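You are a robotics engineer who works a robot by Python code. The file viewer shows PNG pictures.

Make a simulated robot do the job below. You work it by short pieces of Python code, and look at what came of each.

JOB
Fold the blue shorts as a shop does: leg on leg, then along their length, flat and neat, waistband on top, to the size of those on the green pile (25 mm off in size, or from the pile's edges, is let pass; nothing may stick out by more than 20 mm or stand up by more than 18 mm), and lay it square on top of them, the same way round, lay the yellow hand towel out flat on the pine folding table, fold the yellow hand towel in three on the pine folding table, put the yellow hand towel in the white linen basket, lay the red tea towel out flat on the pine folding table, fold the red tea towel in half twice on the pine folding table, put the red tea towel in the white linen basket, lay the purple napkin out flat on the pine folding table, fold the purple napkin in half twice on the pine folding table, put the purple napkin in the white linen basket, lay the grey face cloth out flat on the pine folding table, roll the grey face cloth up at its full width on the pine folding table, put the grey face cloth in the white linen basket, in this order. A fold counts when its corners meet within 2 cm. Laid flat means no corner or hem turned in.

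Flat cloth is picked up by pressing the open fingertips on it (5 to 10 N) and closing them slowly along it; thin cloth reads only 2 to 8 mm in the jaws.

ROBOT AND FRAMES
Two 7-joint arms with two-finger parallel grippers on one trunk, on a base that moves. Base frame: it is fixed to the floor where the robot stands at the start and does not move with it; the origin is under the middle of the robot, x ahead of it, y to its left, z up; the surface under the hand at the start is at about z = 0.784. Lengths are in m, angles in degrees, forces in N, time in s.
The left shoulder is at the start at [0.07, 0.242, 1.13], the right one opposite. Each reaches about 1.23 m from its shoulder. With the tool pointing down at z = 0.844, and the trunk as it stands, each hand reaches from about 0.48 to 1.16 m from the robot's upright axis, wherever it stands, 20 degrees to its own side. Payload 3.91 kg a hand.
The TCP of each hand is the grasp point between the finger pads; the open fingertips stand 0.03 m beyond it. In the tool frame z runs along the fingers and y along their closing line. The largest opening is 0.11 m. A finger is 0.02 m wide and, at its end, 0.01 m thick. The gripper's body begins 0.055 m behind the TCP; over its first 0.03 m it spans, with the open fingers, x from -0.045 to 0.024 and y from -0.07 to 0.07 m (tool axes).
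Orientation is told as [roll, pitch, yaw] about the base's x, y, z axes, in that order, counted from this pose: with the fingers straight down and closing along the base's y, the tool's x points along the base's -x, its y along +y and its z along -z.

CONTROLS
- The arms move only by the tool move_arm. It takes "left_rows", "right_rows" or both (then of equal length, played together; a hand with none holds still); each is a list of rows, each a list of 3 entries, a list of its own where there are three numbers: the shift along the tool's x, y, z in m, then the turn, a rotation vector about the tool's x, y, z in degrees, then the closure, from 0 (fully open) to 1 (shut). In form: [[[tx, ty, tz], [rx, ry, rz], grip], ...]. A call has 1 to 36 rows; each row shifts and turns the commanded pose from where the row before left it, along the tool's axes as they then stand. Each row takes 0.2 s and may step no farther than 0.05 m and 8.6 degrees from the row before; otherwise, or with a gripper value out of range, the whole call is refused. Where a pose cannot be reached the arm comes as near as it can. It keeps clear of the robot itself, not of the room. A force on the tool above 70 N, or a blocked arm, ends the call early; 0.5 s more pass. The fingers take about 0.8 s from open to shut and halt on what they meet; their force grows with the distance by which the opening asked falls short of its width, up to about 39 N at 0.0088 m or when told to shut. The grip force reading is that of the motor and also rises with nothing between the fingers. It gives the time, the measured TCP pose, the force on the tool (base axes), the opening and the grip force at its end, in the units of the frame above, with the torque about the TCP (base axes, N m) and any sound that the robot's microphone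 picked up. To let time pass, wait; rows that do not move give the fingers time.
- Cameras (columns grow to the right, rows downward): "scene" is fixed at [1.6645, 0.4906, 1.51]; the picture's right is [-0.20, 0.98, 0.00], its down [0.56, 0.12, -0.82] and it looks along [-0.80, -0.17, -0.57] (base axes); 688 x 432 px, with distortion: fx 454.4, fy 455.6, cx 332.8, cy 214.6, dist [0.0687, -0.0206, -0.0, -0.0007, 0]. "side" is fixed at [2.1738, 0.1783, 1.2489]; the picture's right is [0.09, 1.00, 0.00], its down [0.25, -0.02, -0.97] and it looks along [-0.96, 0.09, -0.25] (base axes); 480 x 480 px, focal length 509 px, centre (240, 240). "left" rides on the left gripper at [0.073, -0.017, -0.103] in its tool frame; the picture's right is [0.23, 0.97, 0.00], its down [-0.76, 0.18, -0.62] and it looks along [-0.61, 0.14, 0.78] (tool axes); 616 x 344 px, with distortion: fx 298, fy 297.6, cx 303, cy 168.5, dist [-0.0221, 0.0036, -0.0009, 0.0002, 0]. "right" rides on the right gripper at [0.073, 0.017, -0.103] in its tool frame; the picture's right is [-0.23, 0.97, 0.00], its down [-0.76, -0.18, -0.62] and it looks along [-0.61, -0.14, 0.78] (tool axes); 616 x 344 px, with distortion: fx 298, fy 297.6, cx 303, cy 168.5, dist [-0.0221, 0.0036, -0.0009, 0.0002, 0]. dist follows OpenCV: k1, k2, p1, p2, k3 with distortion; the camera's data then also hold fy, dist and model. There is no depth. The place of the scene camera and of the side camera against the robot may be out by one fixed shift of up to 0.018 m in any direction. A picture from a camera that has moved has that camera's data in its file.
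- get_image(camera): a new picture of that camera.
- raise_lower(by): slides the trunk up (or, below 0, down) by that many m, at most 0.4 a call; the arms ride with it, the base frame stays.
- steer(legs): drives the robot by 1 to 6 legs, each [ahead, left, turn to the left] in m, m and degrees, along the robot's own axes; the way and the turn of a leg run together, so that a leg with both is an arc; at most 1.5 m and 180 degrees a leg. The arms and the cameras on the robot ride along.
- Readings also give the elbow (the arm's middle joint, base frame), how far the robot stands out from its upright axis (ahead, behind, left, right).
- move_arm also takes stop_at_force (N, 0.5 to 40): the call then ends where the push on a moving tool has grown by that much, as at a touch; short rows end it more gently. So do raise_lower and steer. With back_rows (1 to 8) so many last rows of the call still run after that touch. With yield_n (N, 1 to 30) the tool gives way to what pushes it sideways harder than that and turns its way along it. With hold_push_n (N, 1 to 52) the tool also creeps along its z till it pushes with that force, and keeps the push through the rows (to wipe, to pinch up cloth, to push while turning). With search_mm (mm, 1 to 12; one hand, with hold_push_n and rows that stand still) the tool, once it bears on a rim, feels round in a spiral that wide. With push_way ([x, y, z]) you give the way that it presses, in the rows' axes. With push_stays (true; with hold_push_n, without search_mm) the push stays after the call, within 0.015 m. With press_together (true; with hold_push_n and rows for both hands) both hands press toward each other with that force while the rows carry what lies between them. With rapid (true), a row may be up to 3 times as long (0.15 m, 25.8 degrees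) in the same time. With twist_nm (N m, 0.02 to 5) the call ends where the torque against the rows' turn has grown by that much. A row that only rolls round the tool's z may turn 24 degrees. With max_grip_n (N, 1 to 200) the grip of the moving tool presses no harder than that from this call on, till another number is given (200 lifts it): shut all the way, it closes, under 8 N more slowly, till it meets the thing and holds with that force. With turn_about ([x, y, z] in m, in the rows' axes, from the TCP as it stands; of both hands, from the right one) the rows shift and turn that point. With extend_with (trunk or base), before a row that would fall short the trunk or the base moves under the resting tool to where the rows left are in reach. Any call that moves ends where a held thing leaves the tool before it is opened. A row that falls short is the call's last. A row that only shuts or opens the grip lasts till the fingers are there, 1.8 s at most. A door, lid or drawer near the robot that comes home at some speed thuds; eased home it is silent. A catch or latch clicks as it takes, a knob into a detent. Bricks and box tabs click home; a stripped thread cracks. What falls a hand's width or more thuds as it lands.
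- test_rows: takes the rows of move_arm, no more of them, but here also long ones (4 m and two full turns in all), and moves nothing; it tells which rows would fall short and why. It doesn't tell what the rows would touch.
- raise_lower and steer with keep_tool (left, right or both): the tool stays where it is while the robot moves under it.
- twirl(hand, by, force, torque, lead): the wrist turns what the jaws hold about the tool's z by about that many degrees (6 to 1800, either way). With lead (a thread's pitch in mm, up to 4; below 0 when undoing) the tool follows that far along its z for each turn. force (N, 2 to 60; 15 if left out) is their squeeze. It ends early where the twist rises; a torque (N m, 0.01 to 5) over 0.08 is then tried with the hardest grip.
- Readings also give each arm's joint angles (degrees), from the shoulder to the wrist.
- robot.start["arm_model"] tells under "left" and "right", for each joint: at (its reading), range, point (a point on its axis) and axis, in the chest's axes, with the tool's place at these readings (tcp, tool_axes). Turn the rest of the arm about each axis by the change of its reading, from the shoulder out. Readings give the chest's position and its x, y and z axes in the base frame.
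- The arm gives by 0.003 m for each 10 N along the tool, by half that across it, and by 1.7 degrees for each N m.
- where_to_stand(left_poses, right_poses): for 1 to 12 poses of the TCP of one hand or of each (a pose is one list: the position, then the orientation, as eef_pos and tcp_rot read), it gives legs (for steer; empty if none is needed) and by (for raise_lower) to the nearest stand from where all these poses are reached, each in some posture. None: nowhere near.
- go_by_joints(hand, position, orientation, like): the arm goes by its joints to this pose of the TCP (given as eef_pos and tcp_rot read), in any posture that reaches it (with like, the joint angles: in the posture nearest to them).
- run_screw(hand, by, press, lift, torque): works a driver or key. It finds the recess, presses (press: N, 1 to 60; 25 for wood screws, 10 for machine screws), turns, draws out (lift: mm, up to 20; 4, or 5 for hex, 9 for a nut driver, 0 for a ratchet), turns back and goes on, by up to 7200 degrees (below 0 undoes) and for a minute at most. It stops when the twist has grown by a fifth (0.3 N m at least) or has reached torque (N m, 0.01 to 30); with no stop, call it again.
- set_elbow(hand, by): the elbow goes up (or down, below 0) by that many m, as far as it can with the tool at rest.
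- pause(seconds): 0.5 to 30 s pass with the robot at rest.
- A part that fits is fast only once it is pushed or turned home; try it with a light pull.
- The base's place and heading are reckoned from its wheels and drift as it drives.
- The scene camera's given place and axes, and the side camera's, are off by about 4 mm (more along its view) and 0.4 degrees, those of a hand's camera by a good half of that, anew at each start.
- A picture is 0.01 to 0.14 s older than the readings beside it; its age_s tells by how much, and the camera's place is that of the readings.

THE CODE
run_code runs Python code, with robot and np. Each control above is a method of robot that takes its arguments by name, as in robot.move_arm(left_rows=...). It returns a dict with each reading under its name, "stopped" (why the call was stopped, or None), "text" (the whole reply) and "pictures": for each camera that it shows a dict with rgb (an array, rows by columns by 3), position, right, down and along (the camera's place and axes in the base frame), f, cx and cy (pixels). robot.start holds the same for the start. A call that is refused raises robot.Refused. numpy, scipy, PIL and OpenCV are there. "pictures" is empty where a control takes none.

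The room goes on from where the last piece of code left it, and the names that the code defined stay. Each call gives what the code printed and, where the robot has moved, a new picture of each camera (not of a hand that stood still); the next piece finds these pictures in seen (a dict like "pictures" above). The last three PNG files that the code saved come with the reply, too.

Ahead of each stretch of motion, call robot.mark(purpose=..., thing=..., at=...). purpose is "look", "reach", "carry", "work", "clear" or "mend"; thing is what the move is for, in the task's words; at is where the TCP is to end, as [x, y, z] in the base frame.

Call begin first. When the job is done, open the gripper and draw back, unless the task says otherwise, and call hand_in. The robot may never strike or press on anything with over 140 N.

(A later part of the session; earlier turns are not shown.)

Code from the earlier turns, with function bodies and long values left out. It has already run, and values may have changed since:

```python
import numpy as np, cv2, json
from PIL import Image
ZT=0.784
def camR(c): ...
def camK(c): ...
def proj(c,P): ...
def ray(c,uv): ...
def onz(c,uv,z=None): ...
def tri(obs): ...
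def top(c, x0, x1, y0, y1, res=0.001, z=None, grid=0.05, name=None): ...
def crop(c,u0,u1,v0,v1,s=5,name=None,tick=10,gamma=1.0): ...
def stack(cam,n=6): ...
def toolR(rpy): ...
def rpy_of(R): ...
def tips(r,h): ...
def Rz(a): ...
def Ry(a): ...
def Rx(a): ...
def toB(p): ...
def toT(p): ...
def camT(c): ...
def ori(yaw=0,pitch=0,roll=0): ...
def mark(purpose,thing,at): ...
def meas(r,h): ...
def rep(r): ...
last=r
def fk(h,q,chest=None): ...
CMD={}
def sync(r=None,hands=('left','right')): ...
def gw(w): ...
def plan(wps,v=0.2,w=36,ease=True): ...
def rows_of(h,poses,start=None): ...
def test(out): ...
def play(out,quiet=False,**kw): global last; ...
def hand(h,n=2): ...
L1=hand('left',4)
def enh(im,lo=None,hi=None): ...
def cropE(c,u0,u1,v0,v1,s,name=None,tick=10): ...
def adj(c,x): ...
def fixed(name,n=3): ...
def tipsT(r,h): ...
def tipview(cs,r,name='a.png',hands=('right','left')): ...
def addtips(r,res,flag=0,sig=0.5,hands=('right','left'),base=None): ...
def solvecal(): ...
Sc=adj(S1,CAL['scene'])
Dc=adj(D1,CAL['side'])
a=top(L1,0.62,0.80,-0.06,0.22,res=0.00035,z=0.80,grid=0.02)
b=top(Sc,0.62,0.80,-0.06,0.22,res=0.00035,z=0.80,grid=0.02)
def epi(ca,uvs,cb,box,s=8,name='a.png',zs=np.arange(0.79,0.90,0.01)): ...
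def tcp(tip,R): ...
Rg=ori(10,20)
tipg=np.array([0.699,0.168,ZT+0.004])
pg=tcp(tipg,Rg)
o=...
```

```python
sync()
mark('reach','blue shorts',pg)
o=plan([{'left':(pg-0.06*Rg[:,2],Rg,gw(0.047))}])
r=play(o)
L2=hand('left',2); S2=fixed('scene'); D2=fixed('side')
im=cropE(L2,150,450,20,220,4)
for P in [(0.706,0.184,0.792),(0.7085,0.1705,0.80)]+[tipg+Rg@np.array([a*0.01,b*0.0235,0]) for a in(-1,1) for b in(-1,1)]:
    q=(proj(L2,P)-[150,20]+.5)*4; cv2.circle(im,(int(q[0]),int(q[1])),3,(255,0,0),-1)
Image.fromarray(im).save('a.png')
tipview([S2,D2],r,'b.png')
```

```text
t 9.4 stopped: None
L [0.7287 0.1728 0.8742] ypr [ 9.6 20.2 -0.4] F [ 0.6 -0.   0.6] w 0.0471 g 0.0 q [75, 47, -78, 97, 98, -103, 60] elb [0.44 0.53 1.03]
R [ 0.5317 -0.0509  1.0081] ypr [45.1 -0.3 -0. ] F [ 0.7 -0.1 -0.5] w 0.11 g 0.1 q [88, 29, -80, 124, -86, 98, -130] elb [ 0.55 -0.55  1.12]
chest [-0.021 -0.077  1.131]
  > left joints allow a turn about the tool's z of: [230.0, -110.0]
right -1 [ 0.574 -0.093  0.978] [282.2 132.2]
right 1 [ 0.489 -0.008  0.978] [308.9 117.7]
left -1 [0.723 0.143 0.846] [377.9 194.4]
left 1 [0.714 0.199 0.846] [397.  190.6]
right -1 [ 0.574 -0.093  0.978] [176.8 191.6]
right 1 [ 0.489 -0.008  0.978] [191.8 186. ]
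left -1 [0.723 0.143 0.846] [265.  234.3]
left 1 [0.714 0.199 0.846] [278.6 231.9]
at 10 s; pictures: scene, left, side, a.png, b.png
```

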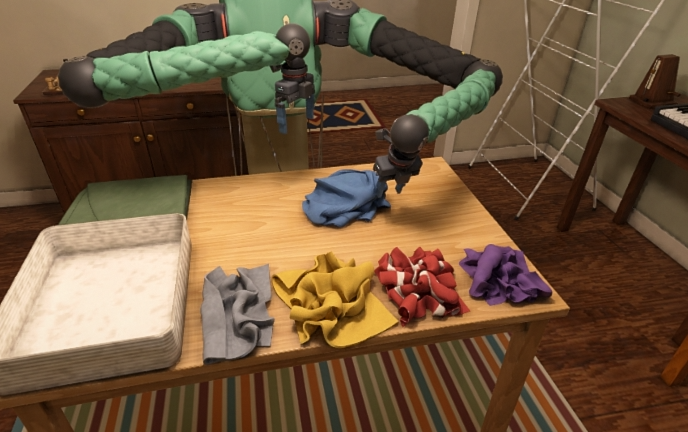

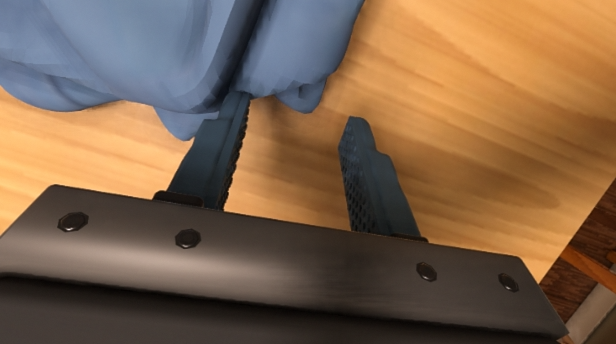

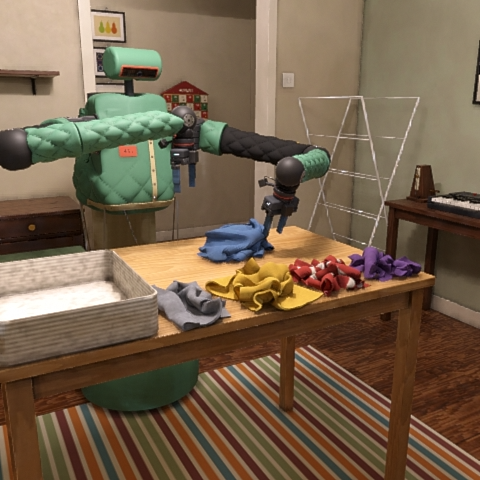

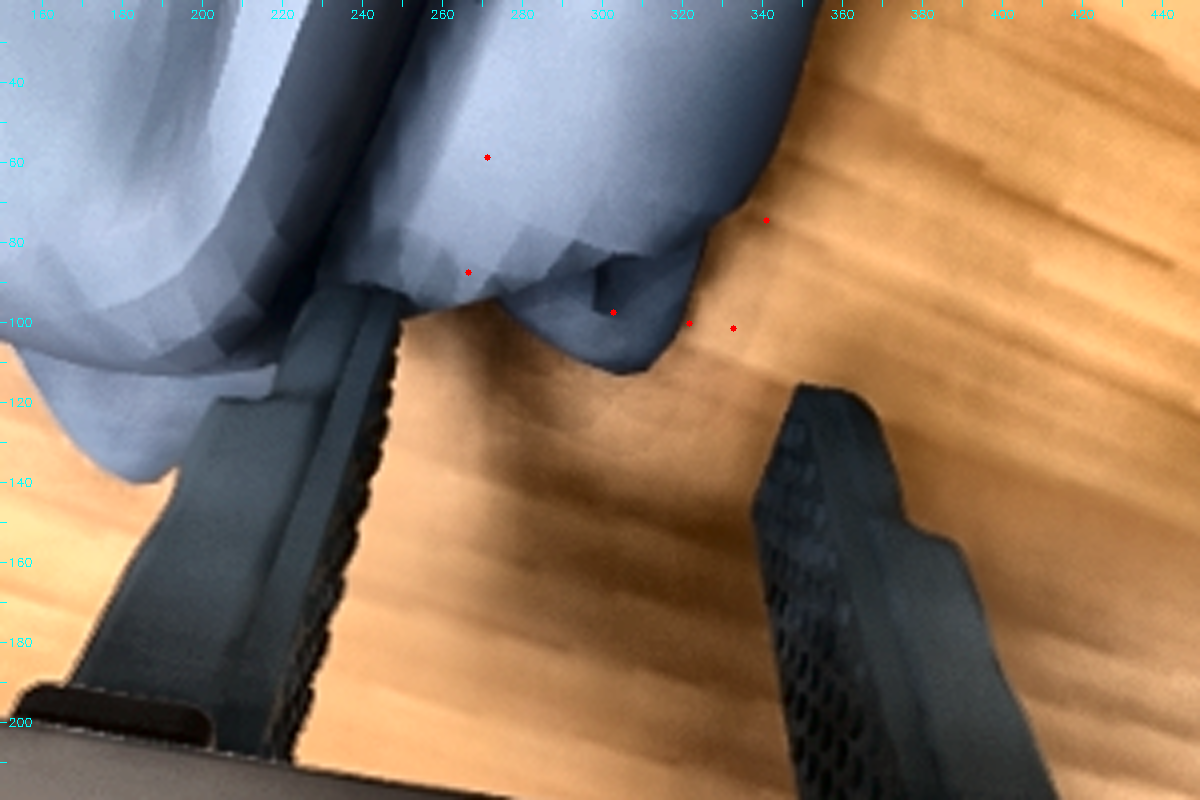

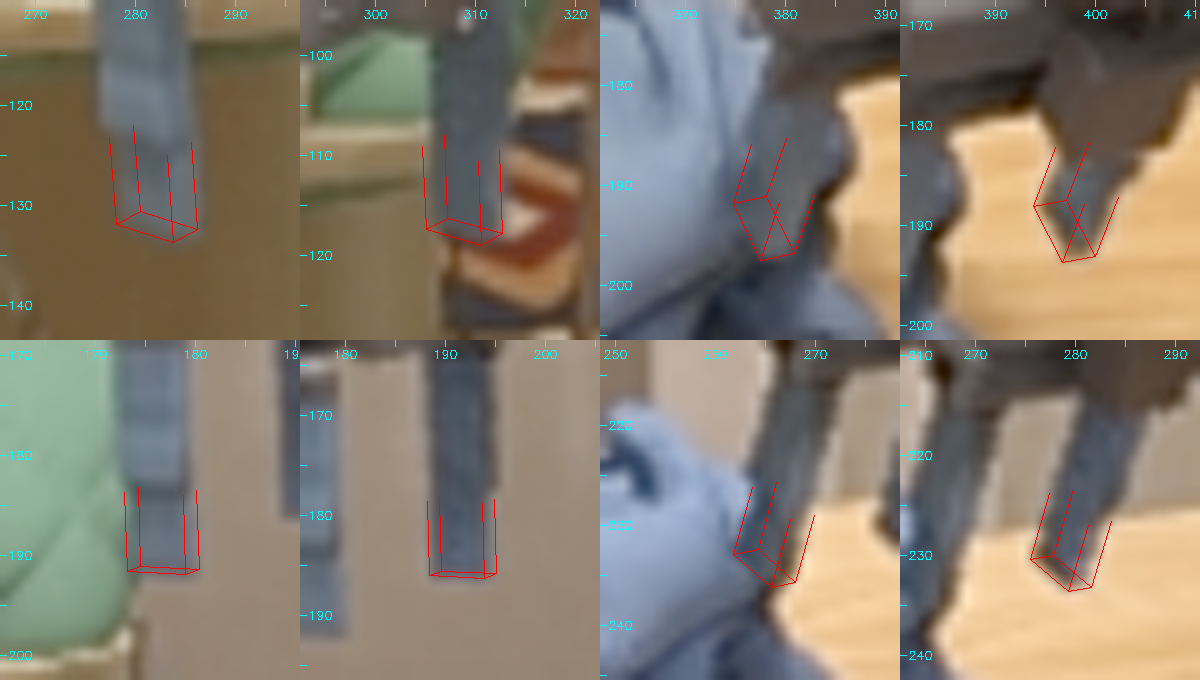

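```python
pg=tcp([0.700,0.168,ZT-0.003],Rg)
o=plan([{'left':(pg,Rg,None)}],v=0.04)
r=play(o,stop_at_force=5)
p,R=meas(r,'left'); print('tip',p+0.03*R[:,2])
```

```text
t 13.0 stopped: stopped in row 10 (left hand): the force on the tool changed by as much as was asked; the commanded pose now lies on the row's line, as far along as the tool got
L [0.7121 0.1697 0.8176] ypr [ 9.3 20.3 -0.4] F [ 1.1 -0.2  1.1] w 0.0469 g 0.0 q [71, 47, -78, 98, 95, -99, 60] elb [0.43 0.53 1.01]
R [ 0.5319 -0.0511  1.0081] ypr [45.  -0.3  0. ] F [-0.3  0.1 -0.4] w 0.11 g 0.1 q [88, 29, -80, 124, -86, 98, -130] elb [ 0.55 -0.55  1.12]
chest [-0.021 -0.077  1.131]
  > left joints allow a turn about the tool's z of: [230.0, -110.0]
  > stopped in row 10 (left hand): the force on the tool changed by as much as was asked; the commanded pose now lies on the row's line, as far along as the tool got
tip [0.70190028 0.16778015 0.78946402]
at 13 s; pictures: scene, left, side
```

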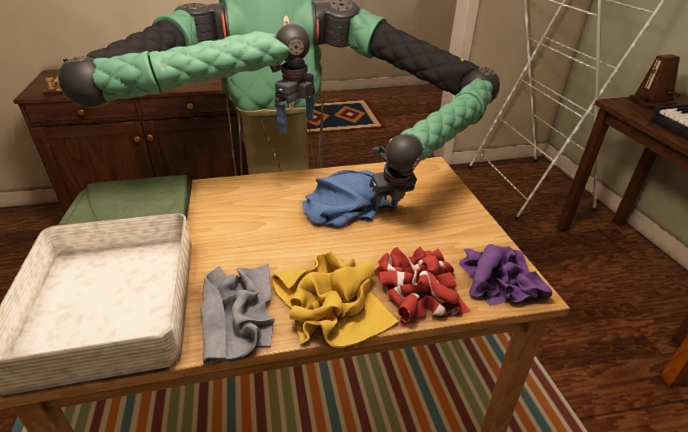

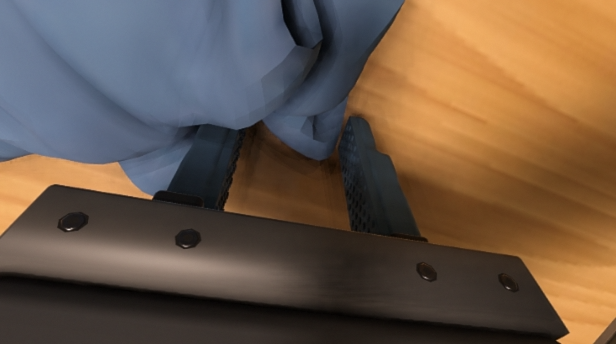

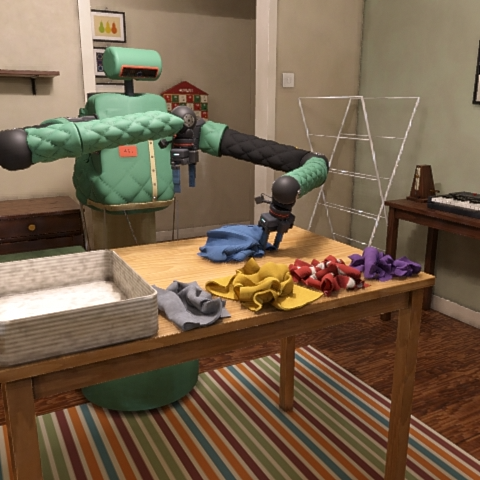

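```python
def grip(gs,n=5,dp=None,quiet=False,**kw):
    out={}
    for h,g in gs.items():
        p,R,g0=CMD[h]; d=np.zeros(3) if dp is None else np.array(dp[h] if isinstance(dp,dict) else dp,float)
        out[h]=[(p+d*(i+1)/n,R,g0+(g-g0)*(i+1)/n) for i in range(n)]
        out[h]+= [out[h][-1]]*2
    return play(out,quiet=quiet,**kw)
r=grip({'left':1.0},n=6,dp=[-0.003,0,-0.0005])
```

```text
t 15.4 stopped: None
L [0.7091 0.1691 0.8173] ypr [ 9.5 20.4 -0.3] F [ 0.8 -0.3  2.3] w 0.0041 g 39.6 q [71, 47, -78, 98, 95, -99, 61] elb [0.43 0.53 1.01]
R [ 0.5318 -0.0509  1.0081] ypr [45.1 -0.3 -0. ] F [ 0.  -1.3  0.6] w 0.11 g 0.0 q [88, 29, -80, 124, -86, 98, -130] elb [ 0.55 -0.55  1.12]
chest [-0.021 -0.077  1.131]
  > left joints allow a turn about the tool's z of: [230.0, -110.0]
at 15 s; pictures: scene, left, side
```

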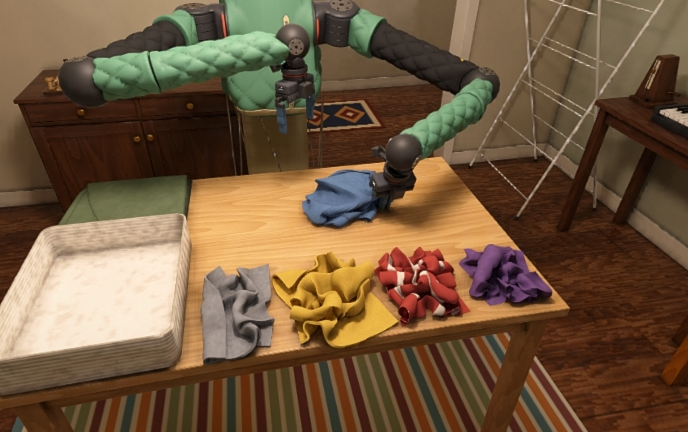

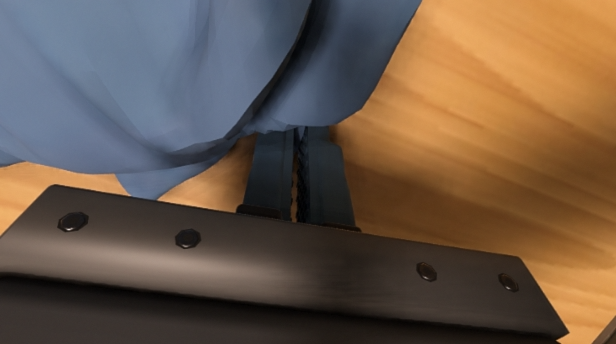

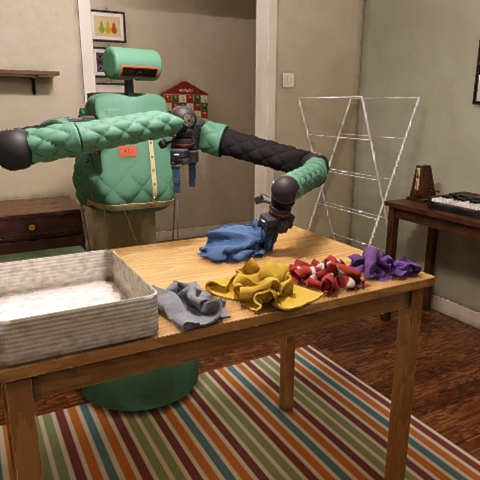

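```python
mark('work','blue shorts',[0.68,0.17,1.30])
p0=CMD['left'][0]
o=plan([{'left':(p0+[0.025,0.03,0.10],ori(8,5),None),'right':([0.54,-0.10,1.01],ori(45,-5),None)},{'left':([0.69,0.17,1.32],ori(0,-45),None),'right':([0.58,-0.16,1.02],ori(50,-35),None)}])
r=play(o)
S3=fixed('scene');D3=fixed('side')
crop(S3,290,470,0,250,4,'a.png',gamma=0.8);crop(D3,170,350,50,280,4,'b.png',gamma=0.8)
```

```text
t 18.8 stopped: None
L [0.686  0.1683 1.3173] ypr [ -0.2 -44.8   0.4] F [ 0.5  0.2 -3. ] w 0.004 g 38.2 q [100, 53, -63, 118, 71, -98, 59] elb [0.4  0.57 1.21]
R [ 0.5805 -0.1597  1.0189] ypr [ 49.7 -35.1   0.3] F [0.3 0.1 0.1] w 0.11 g 0.0 q [79, 52, -72, 135, -107, 72, -146] elb [ 0.41 -0.72  1.07]
chest [-0.023 -0.077  1.132]
  > left joints allow a turn about the tool's z of: [230.0, -120.0]
  > right joints allow a turn about the tool's z of: [330.0, -30.0]
  ! off left [-0.004  -0.0017 -0.0027] 0.4
at 22 s; pictures: scene, right, left, side, a.png, b.png
```

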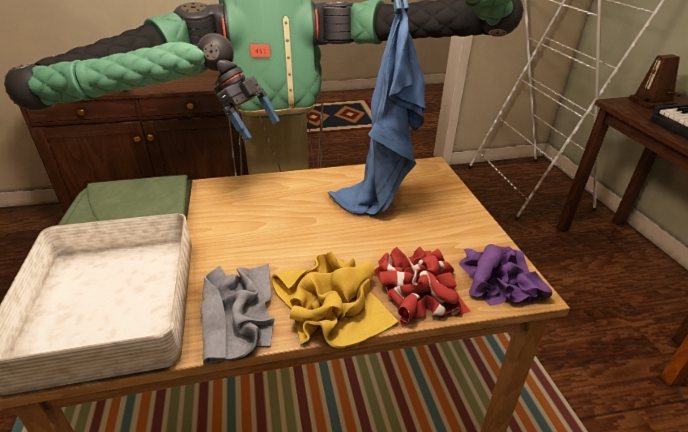

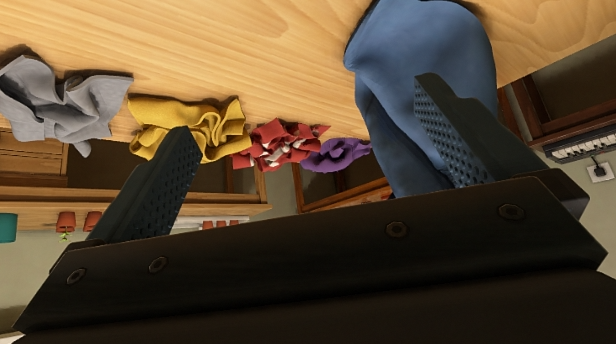

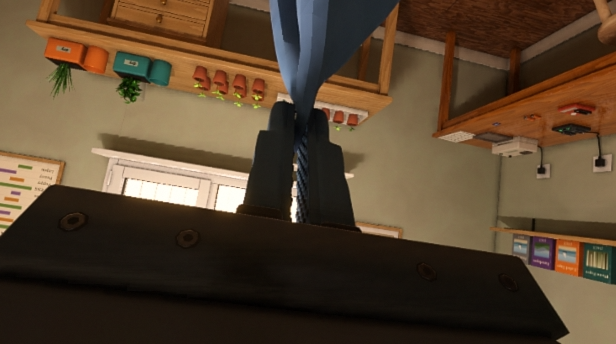

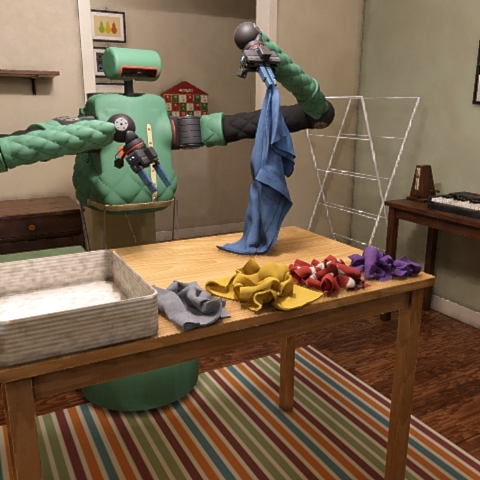

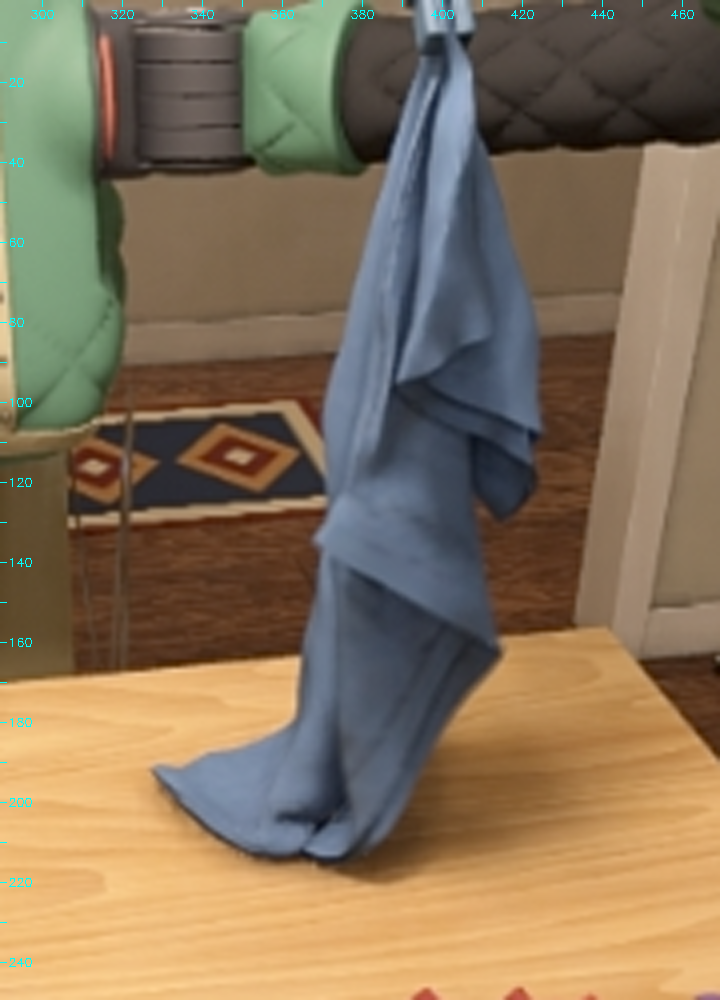

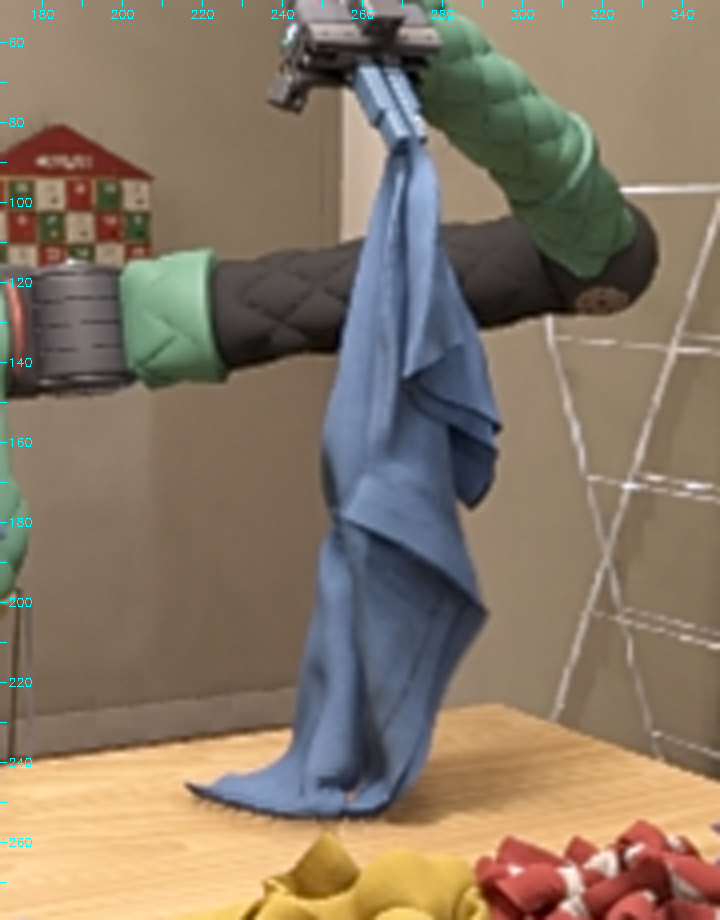

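```python
S3=fixed('scene',8);D3=fixed('side',8)
a=cropE(S3,350,440,0,140,7);b=cropE(D3,235,315,75,215,7)
Image.fromarray(np.hstack([a,b])).save('a.png')
a=cropE(S3,320,430,110,225,7);b=cropE(D3,210,305,150,265,7)
Image.fromarray(np.hstack([a,b])).save('b.png')
for a,b in [((389,95),(270.5,143)),((412,85),(284,135)),((424,108),(294,156)),((415,129),(288,176)),((369,135),(255,178)),((414,163),(291,202)),((328,191),(216.5,246))]:
    P,e=tri([(S3,a),(D3,b)]); print(a,P.round(3),e)
R3=hand('right',3); cropE(R3,320,520,0,210,5,'c.png')
```

```text
(389, 95) [0.751 0.143 1.132] [[-0.6, -0.5], [0.5, 0.4]]
(412, 85) [0.748 0.194 1.152] [[-1.5, -1.3], [1.2, 0.9]]
(424, 108) [0.737 0.236 1.088] [[-0.6, -0.4], [0.5, 0.3]]
(415, 129) [0.714 0.229 1.024] [[-0.2, -0.1], [0.2, 0.1]]
(369, 135) [0.726 0.106 1.026] [[-1.0, -0.8], [0.8, 0.6]]
(414, 163) [0.745 0.225 0.946] [[-0.5, -0.4], [0.4, 0.3]]
(328, 191) [0.601 0.028 0.793] [[0.4, 0.4], [-0.4, -0.3]]
at 23 s; pictures: a.png, b.png, c.png
```

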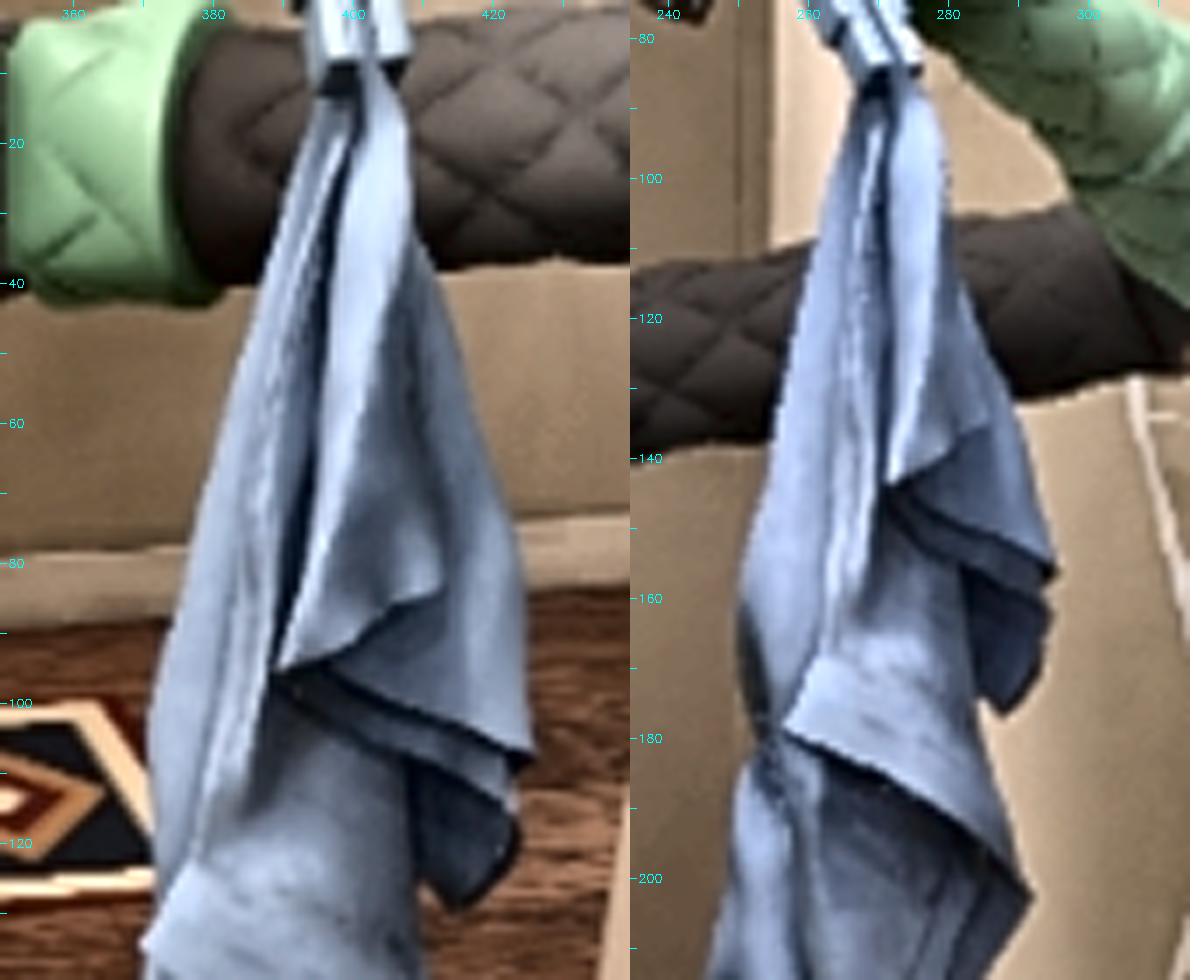

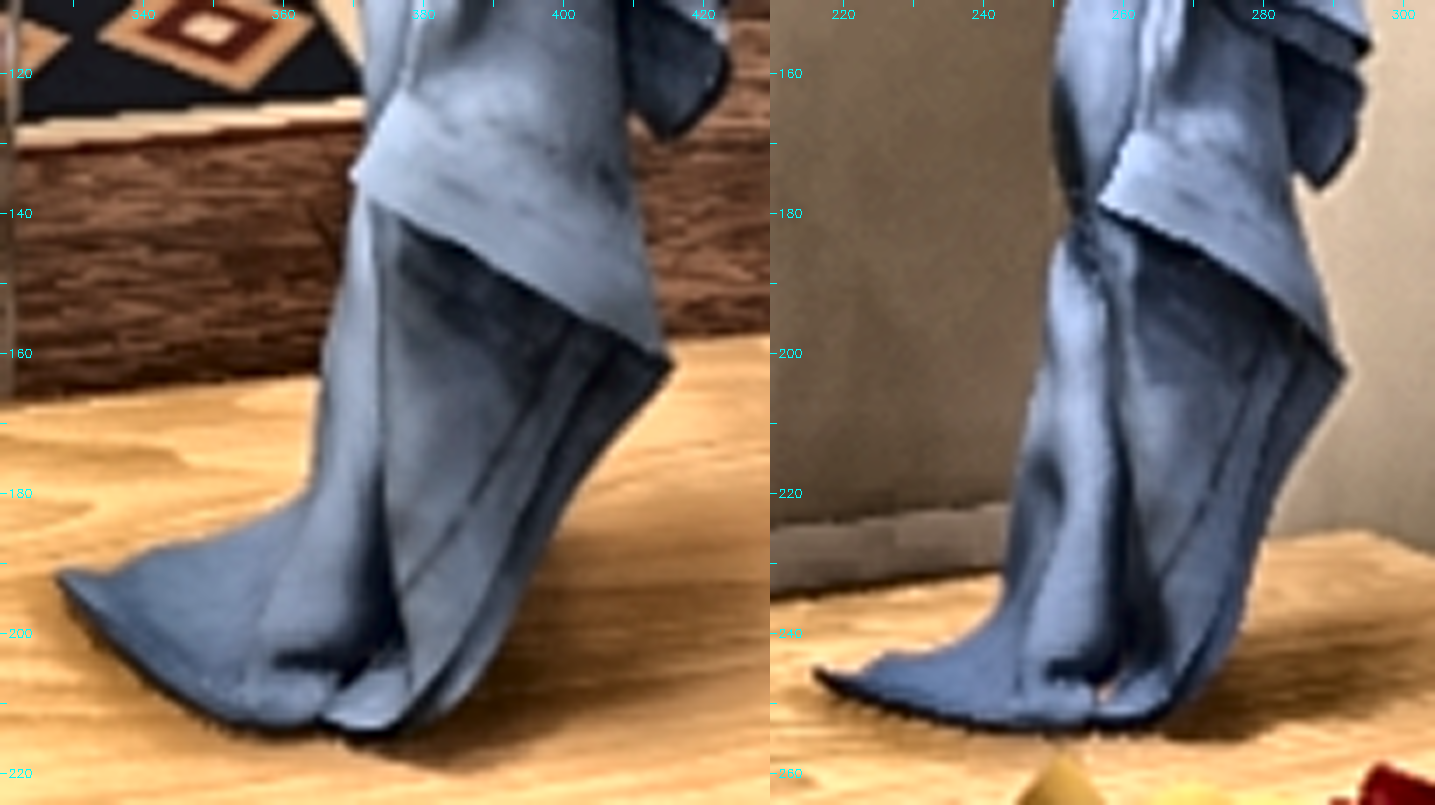

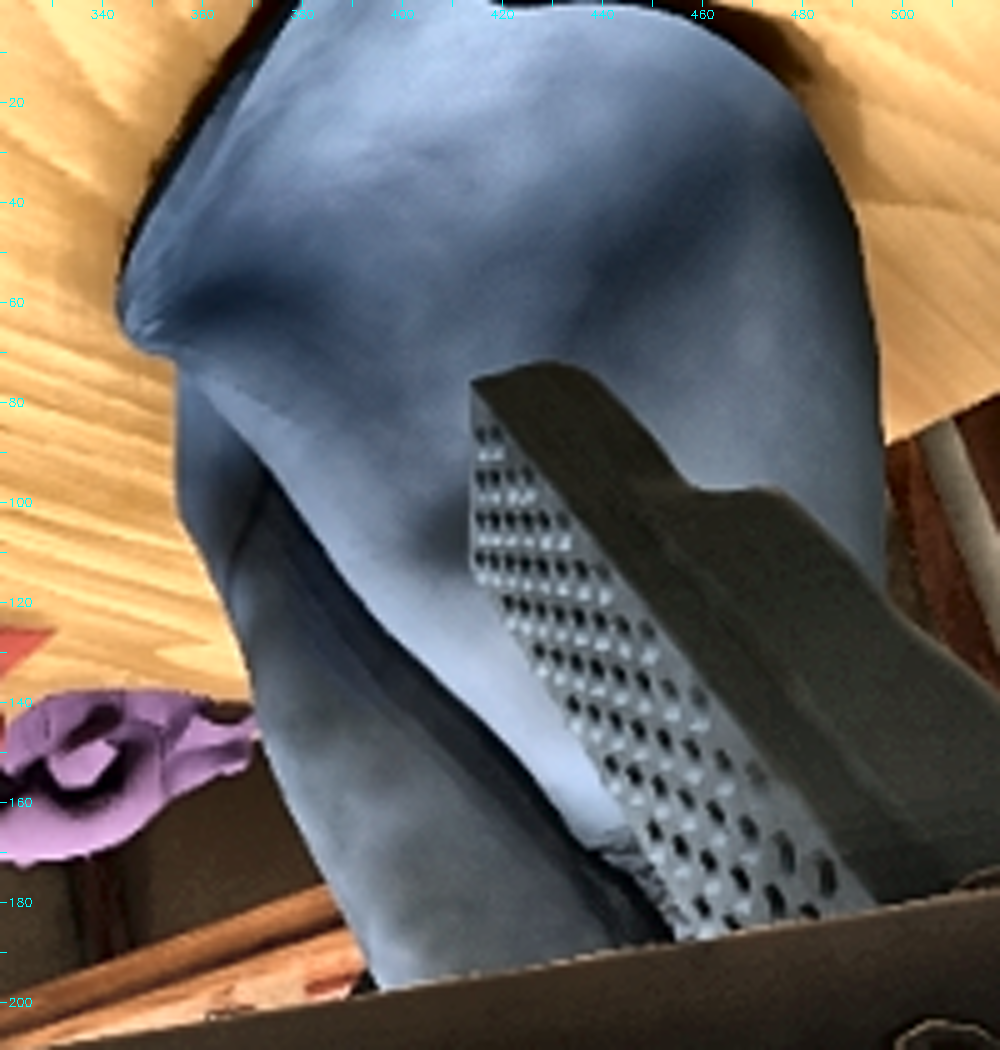

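```python
for a,b in [((369.7,134.5),(256.3,178)),((378,122),(261,168)),((393,149),(274,187))]:
    P,e=tri([(S3,a),(D3,b)]); print(a,P.round(3),e)
W1=np.array([0.726,0.106,1.026])
sync()
for yaw,pit in((80,-85),(70,-85)):
    Rr=ori(yaw,pit)
    print(test(plan([{'right':(W1-0.12*Rr[:,2],Rr,gw(0.05))},{'right':(W1,Rr,None)}])))
```

```text
(369.7, 134.5) [0.727 0.109 1.026] [[-0.5, -0.5], [0.4, 0.3]]
(378, 122) [0.72  0.13  1.054] [[-0.7, -0.6], [0.6, 0.5]]
(393, 149) [0.752 0.16  0.997] [[-1.5, -1.3], [1.3, 0.9]]
every row is in reach
every row is in reach
at 23 s; pictures: scene, side
```

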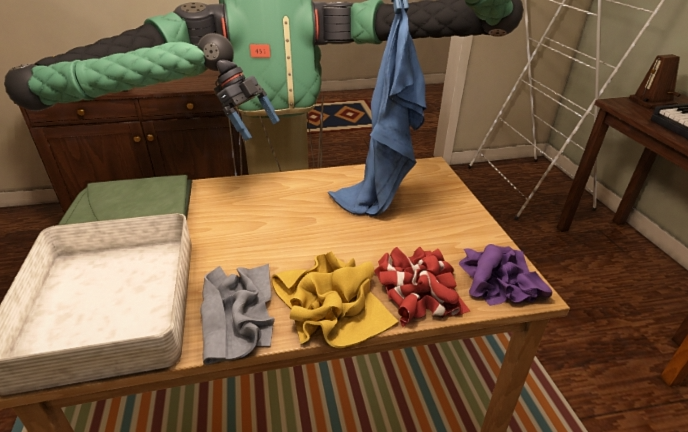

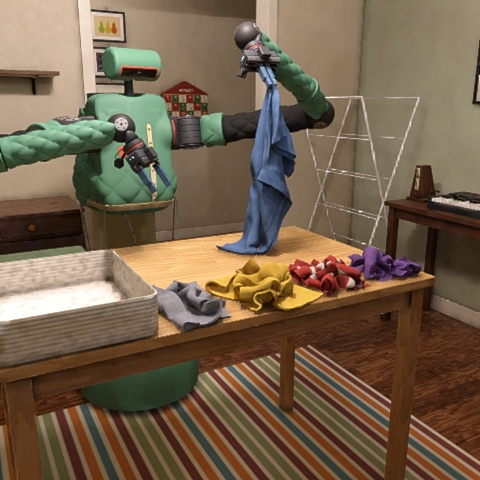

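```python
Rr=ori(78,-85)
mark('reach','blue shorts',W1)
r=play(plan([{'right':(W1-0.10*Rr[:,2],Rr,gw(0.05))}]))
R4=hand('right',3); S4=fixed('scene');D4=fixed('side')
def dots(c,box,s,Ps,name='a.png',E=True):
    u0,u1,v0,v1=box; im=(cropE if E else crop)(c,u0,u1,v0,v1,s)
    for i,P in enumerate(Ps):
        q=(proj(c,P)-[u0,v0]+.5)*s
        if np.isfinite(q).all(): cv2.circle(im,(int(q[0]),int(q[1])),3,(255,0,0),-1); cv2.putText(im,str(i),(int(q[0])+4,int(q[1])-4),0,0.45,(255,255,0),1)
    if name: Image.fromarray(im).save(name)
    return im
dots(R4,(150,470,0,220),4,[[0.727,0.109,1.026],[0.72,0.13,1.054],[0.752,0.16,0.997]])
```

```text
t 26.4 stopped: None
L [0.6856 0.1685 1.3174] ypr [  0.1 -45.    0.3] F [-0.8 -0.3 -2.5] w 0.004 g 38.8 q [100, 53, -63, 119, 71, -98, 60] elb [0.4  0.58 1.21]
R [0.7064 0.0097 1.037 ] ypr [ 78.1 -84.8   0. ] F [ 0.5  0.4 -0.7] w 0.0497 g 0.0 q [101, 37, -113, 113, -108, -14, -161] elb [ 0.5  -0.62  1.21]
chest [-0.021 -0.077  1.135]
  > right joints allow a turn about the tool's z of: [340.0, -60.0]
  ! off right [0.0012 0.0012 0.0023] 0.2
at 27 s; pictures: scene, right, side, a.png
```

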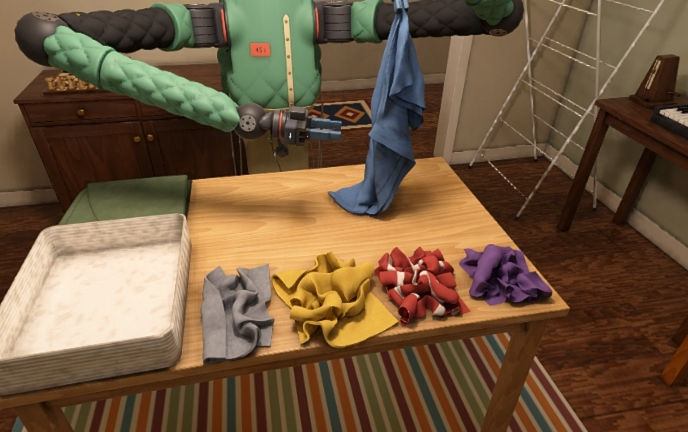

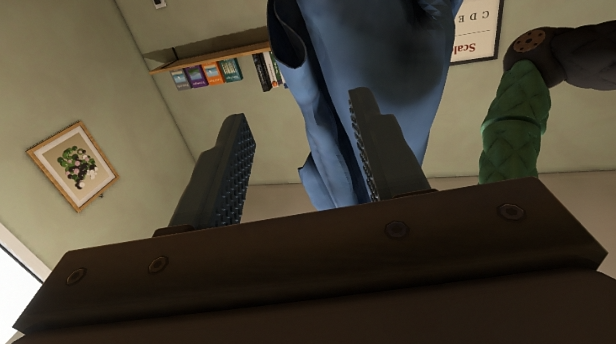

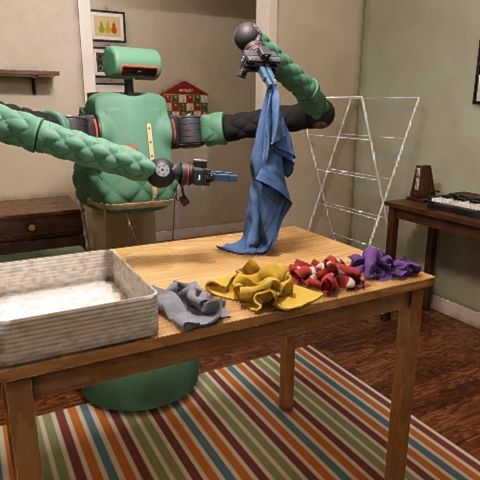

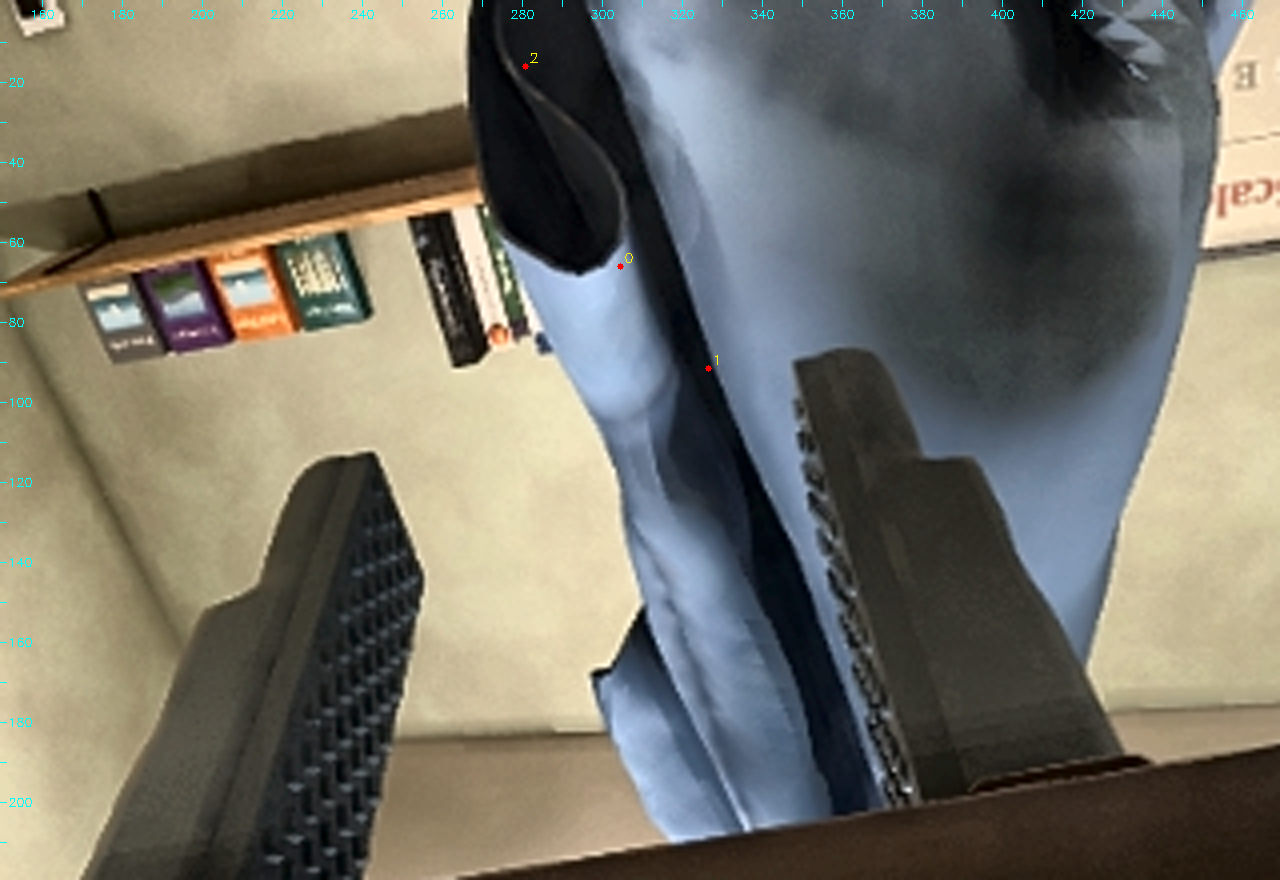

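```python
P,e=tri([(S4,(369.7,134.5)),(D4,(256.3,178)),(R4,(294,67))]);print(P.round(4),e)
P,e=tri([(S4,(369.7,134.5)),(R4,(294,67))]);print(P.round(4),e)
def onplane(c,uv,P,n):
    d=ray(c,[uv])[0]; return c['position']+d*((np.array(P)-c['position'])@n)/(d@n)
pr,Rm=meas(last,'right')
for uv,dep in(((294,67),0),((306,52),0.010),((311,52),0.010),((272,52),0.010),((318,95),0.02),((326,92),0.02)):
    Q=onplane(R4,uv,P+dep*Rm[:,2],Rm[:,2]); print(uv,Q.round(4),(Rm.T@(Q-pr)).round(4))
# finger tip check in the hand camera
w=last['right_grip_width']/2
dots(R4,(200,420,60,200),6,[pr+Rm@np.array([a*0.01,b*w,0.03]) for a in(-1,1) for b in(-1,1)])
```

```text
[0.7328 0.1068 1.027 ] [[-0.8, 0.4], [0.8, 0.4], [2.3, 2.8]]
[0.7339 0.1087 1.0266] [[0.1, 0.6], [1.3, 1.7]]
(294, 67) [0.7345 0.1085 1.0252] [ 0.0025 -0.0071  0.103 ]
(306, 52) [0.7269 0.1198 1.0193] [0.0075 0.0027 0.113 ]
(311, 52) [0.7235 0.1206 1.0201] [0.0067 0.0062 0.113 ]
(272, 52) [0.7497 0.1144 1.0138] [ 0.013  -0.0208  0.113 ]
(318, 95) [0.7283 0.1332 1.0568] [-0.0311  0.004   0.123 ]
(326, 92) [0.7217 0.1345 1.0557] [-0.03    0.0108  0.123 ]
at 27 s; pictures: a.png
```

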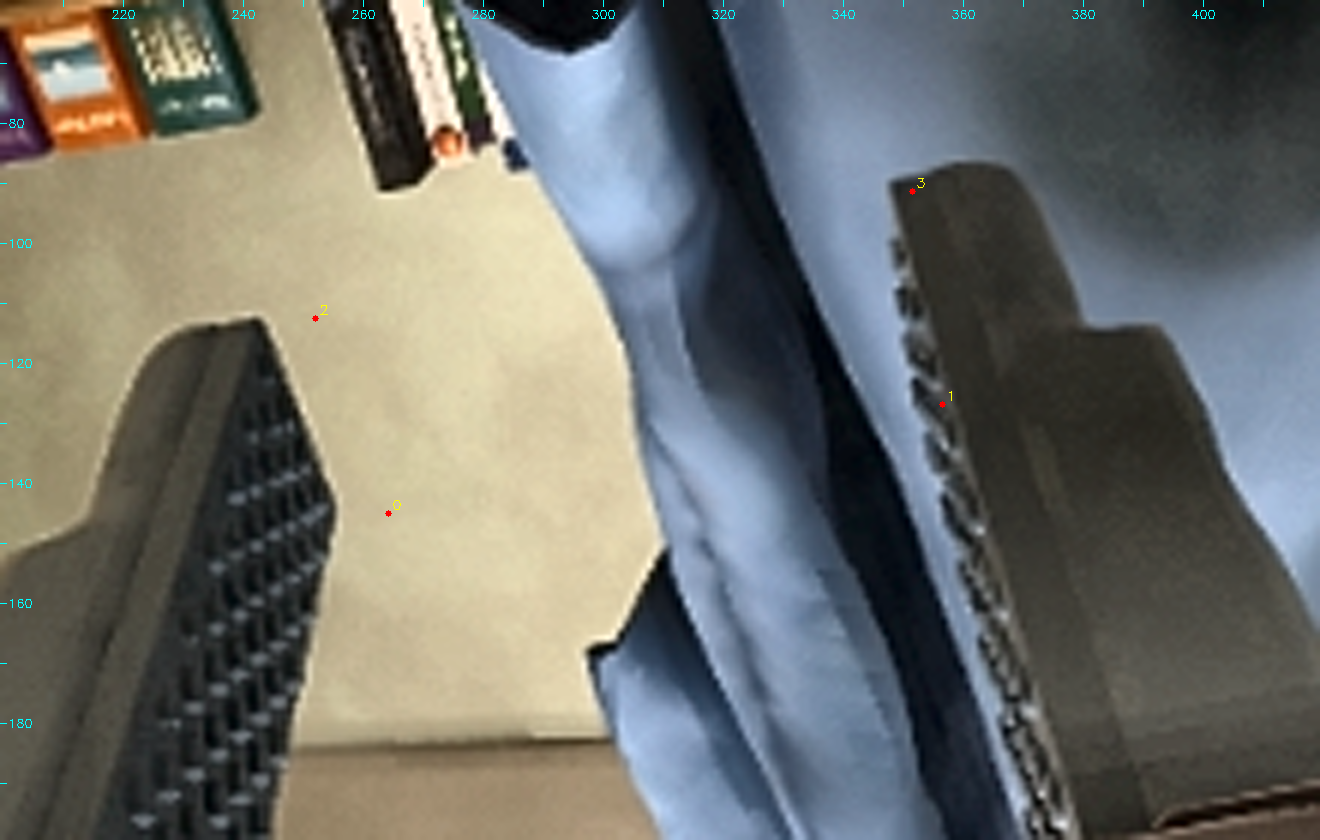

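```python
sync()
pr,Rm,_=CMD['right']
r=play(plan([{'right':(pr+Rm@[0.002,-0.015,0.05],None,gw(0.037))},{'right':(pr+Rm@[0.002,-0.015,0.101],None,None),'v':0.06}]))
R5=hand('right',2); cropE(R5,150,470,0,220,4,'a.png')
```

```text
t 28.2 stopped: None
L [0.6863 0.1685 1.3176] ypr [  0.2 -45.    0.3] F [ 0.4  0.8 -2. ] w 0.004 g 39.1 q [100, 53, -63, 118, 72, -98, 59] elb [0.4  0.58 1.21]
R [0.7398 0.1054 1.0257] ypr [ 78.7 -84.8  -0.7] F [-0.5 -0.8 -0.2] w 0.0366 g 0.1 q [91, 29, -101, 104, -120, -6, -152] elb [ 0.55 -0.55  1.12]
chest [-0.023 -0.076  1.128]
  > right joints allow a turn about the tool's z of: [340.0, -60.0]
at 29 s; pictures: scene, right, side, a.png
```

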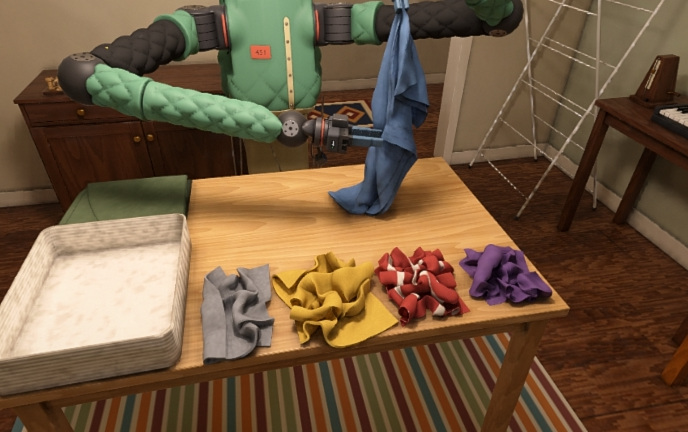

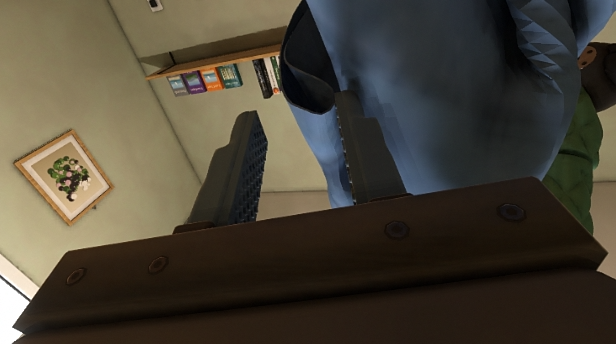

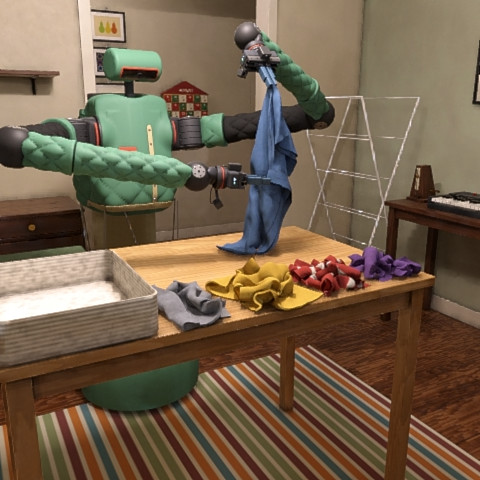

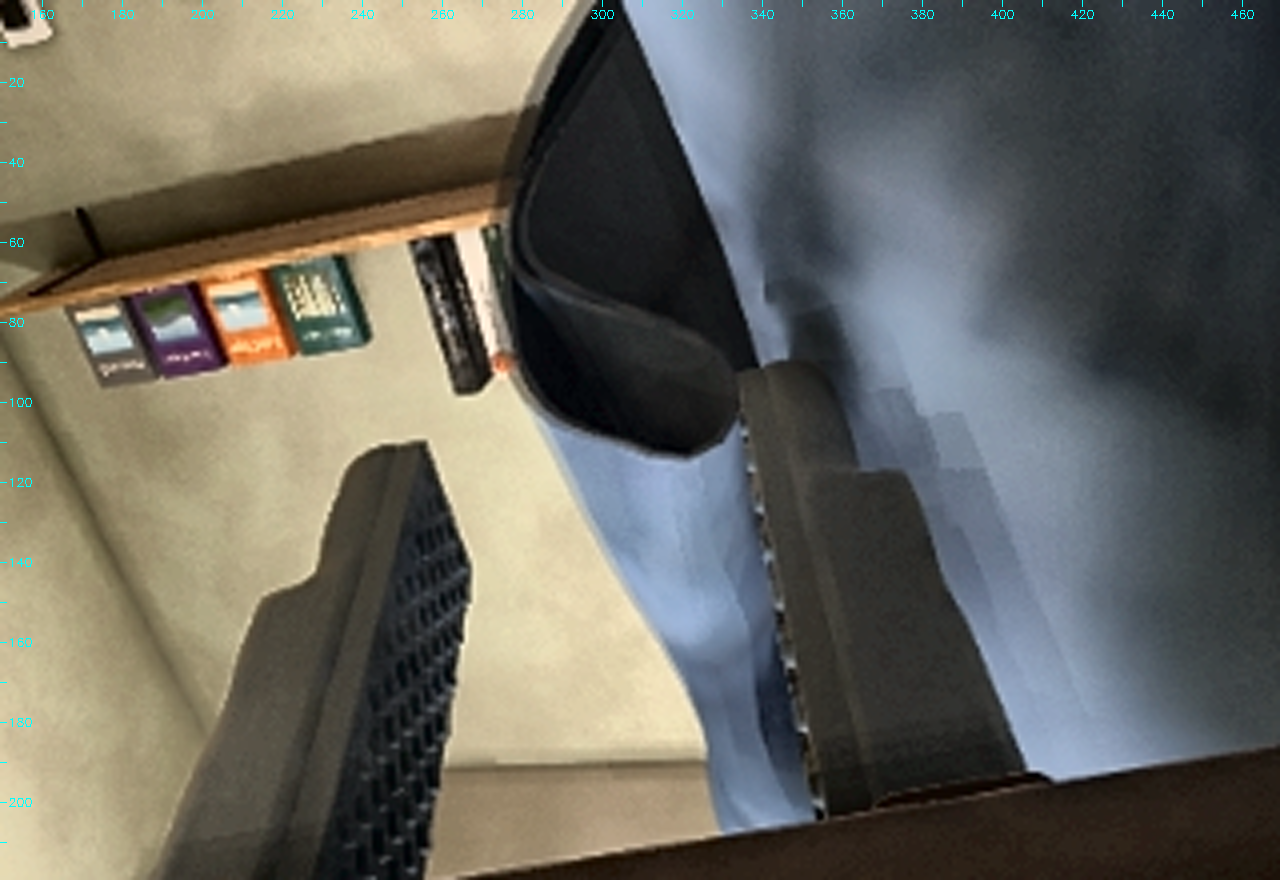

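```python
S5=fixed('scene',4);D5=fixed('side',4)
a=cropE(S5,345,425,100,170,9);b=cropE(D5,235,305,145,215,9)
Image.fromarray(np.hstack([a,b])).save('a.png')
```

```text
at 29 s; pictures: a.png
```

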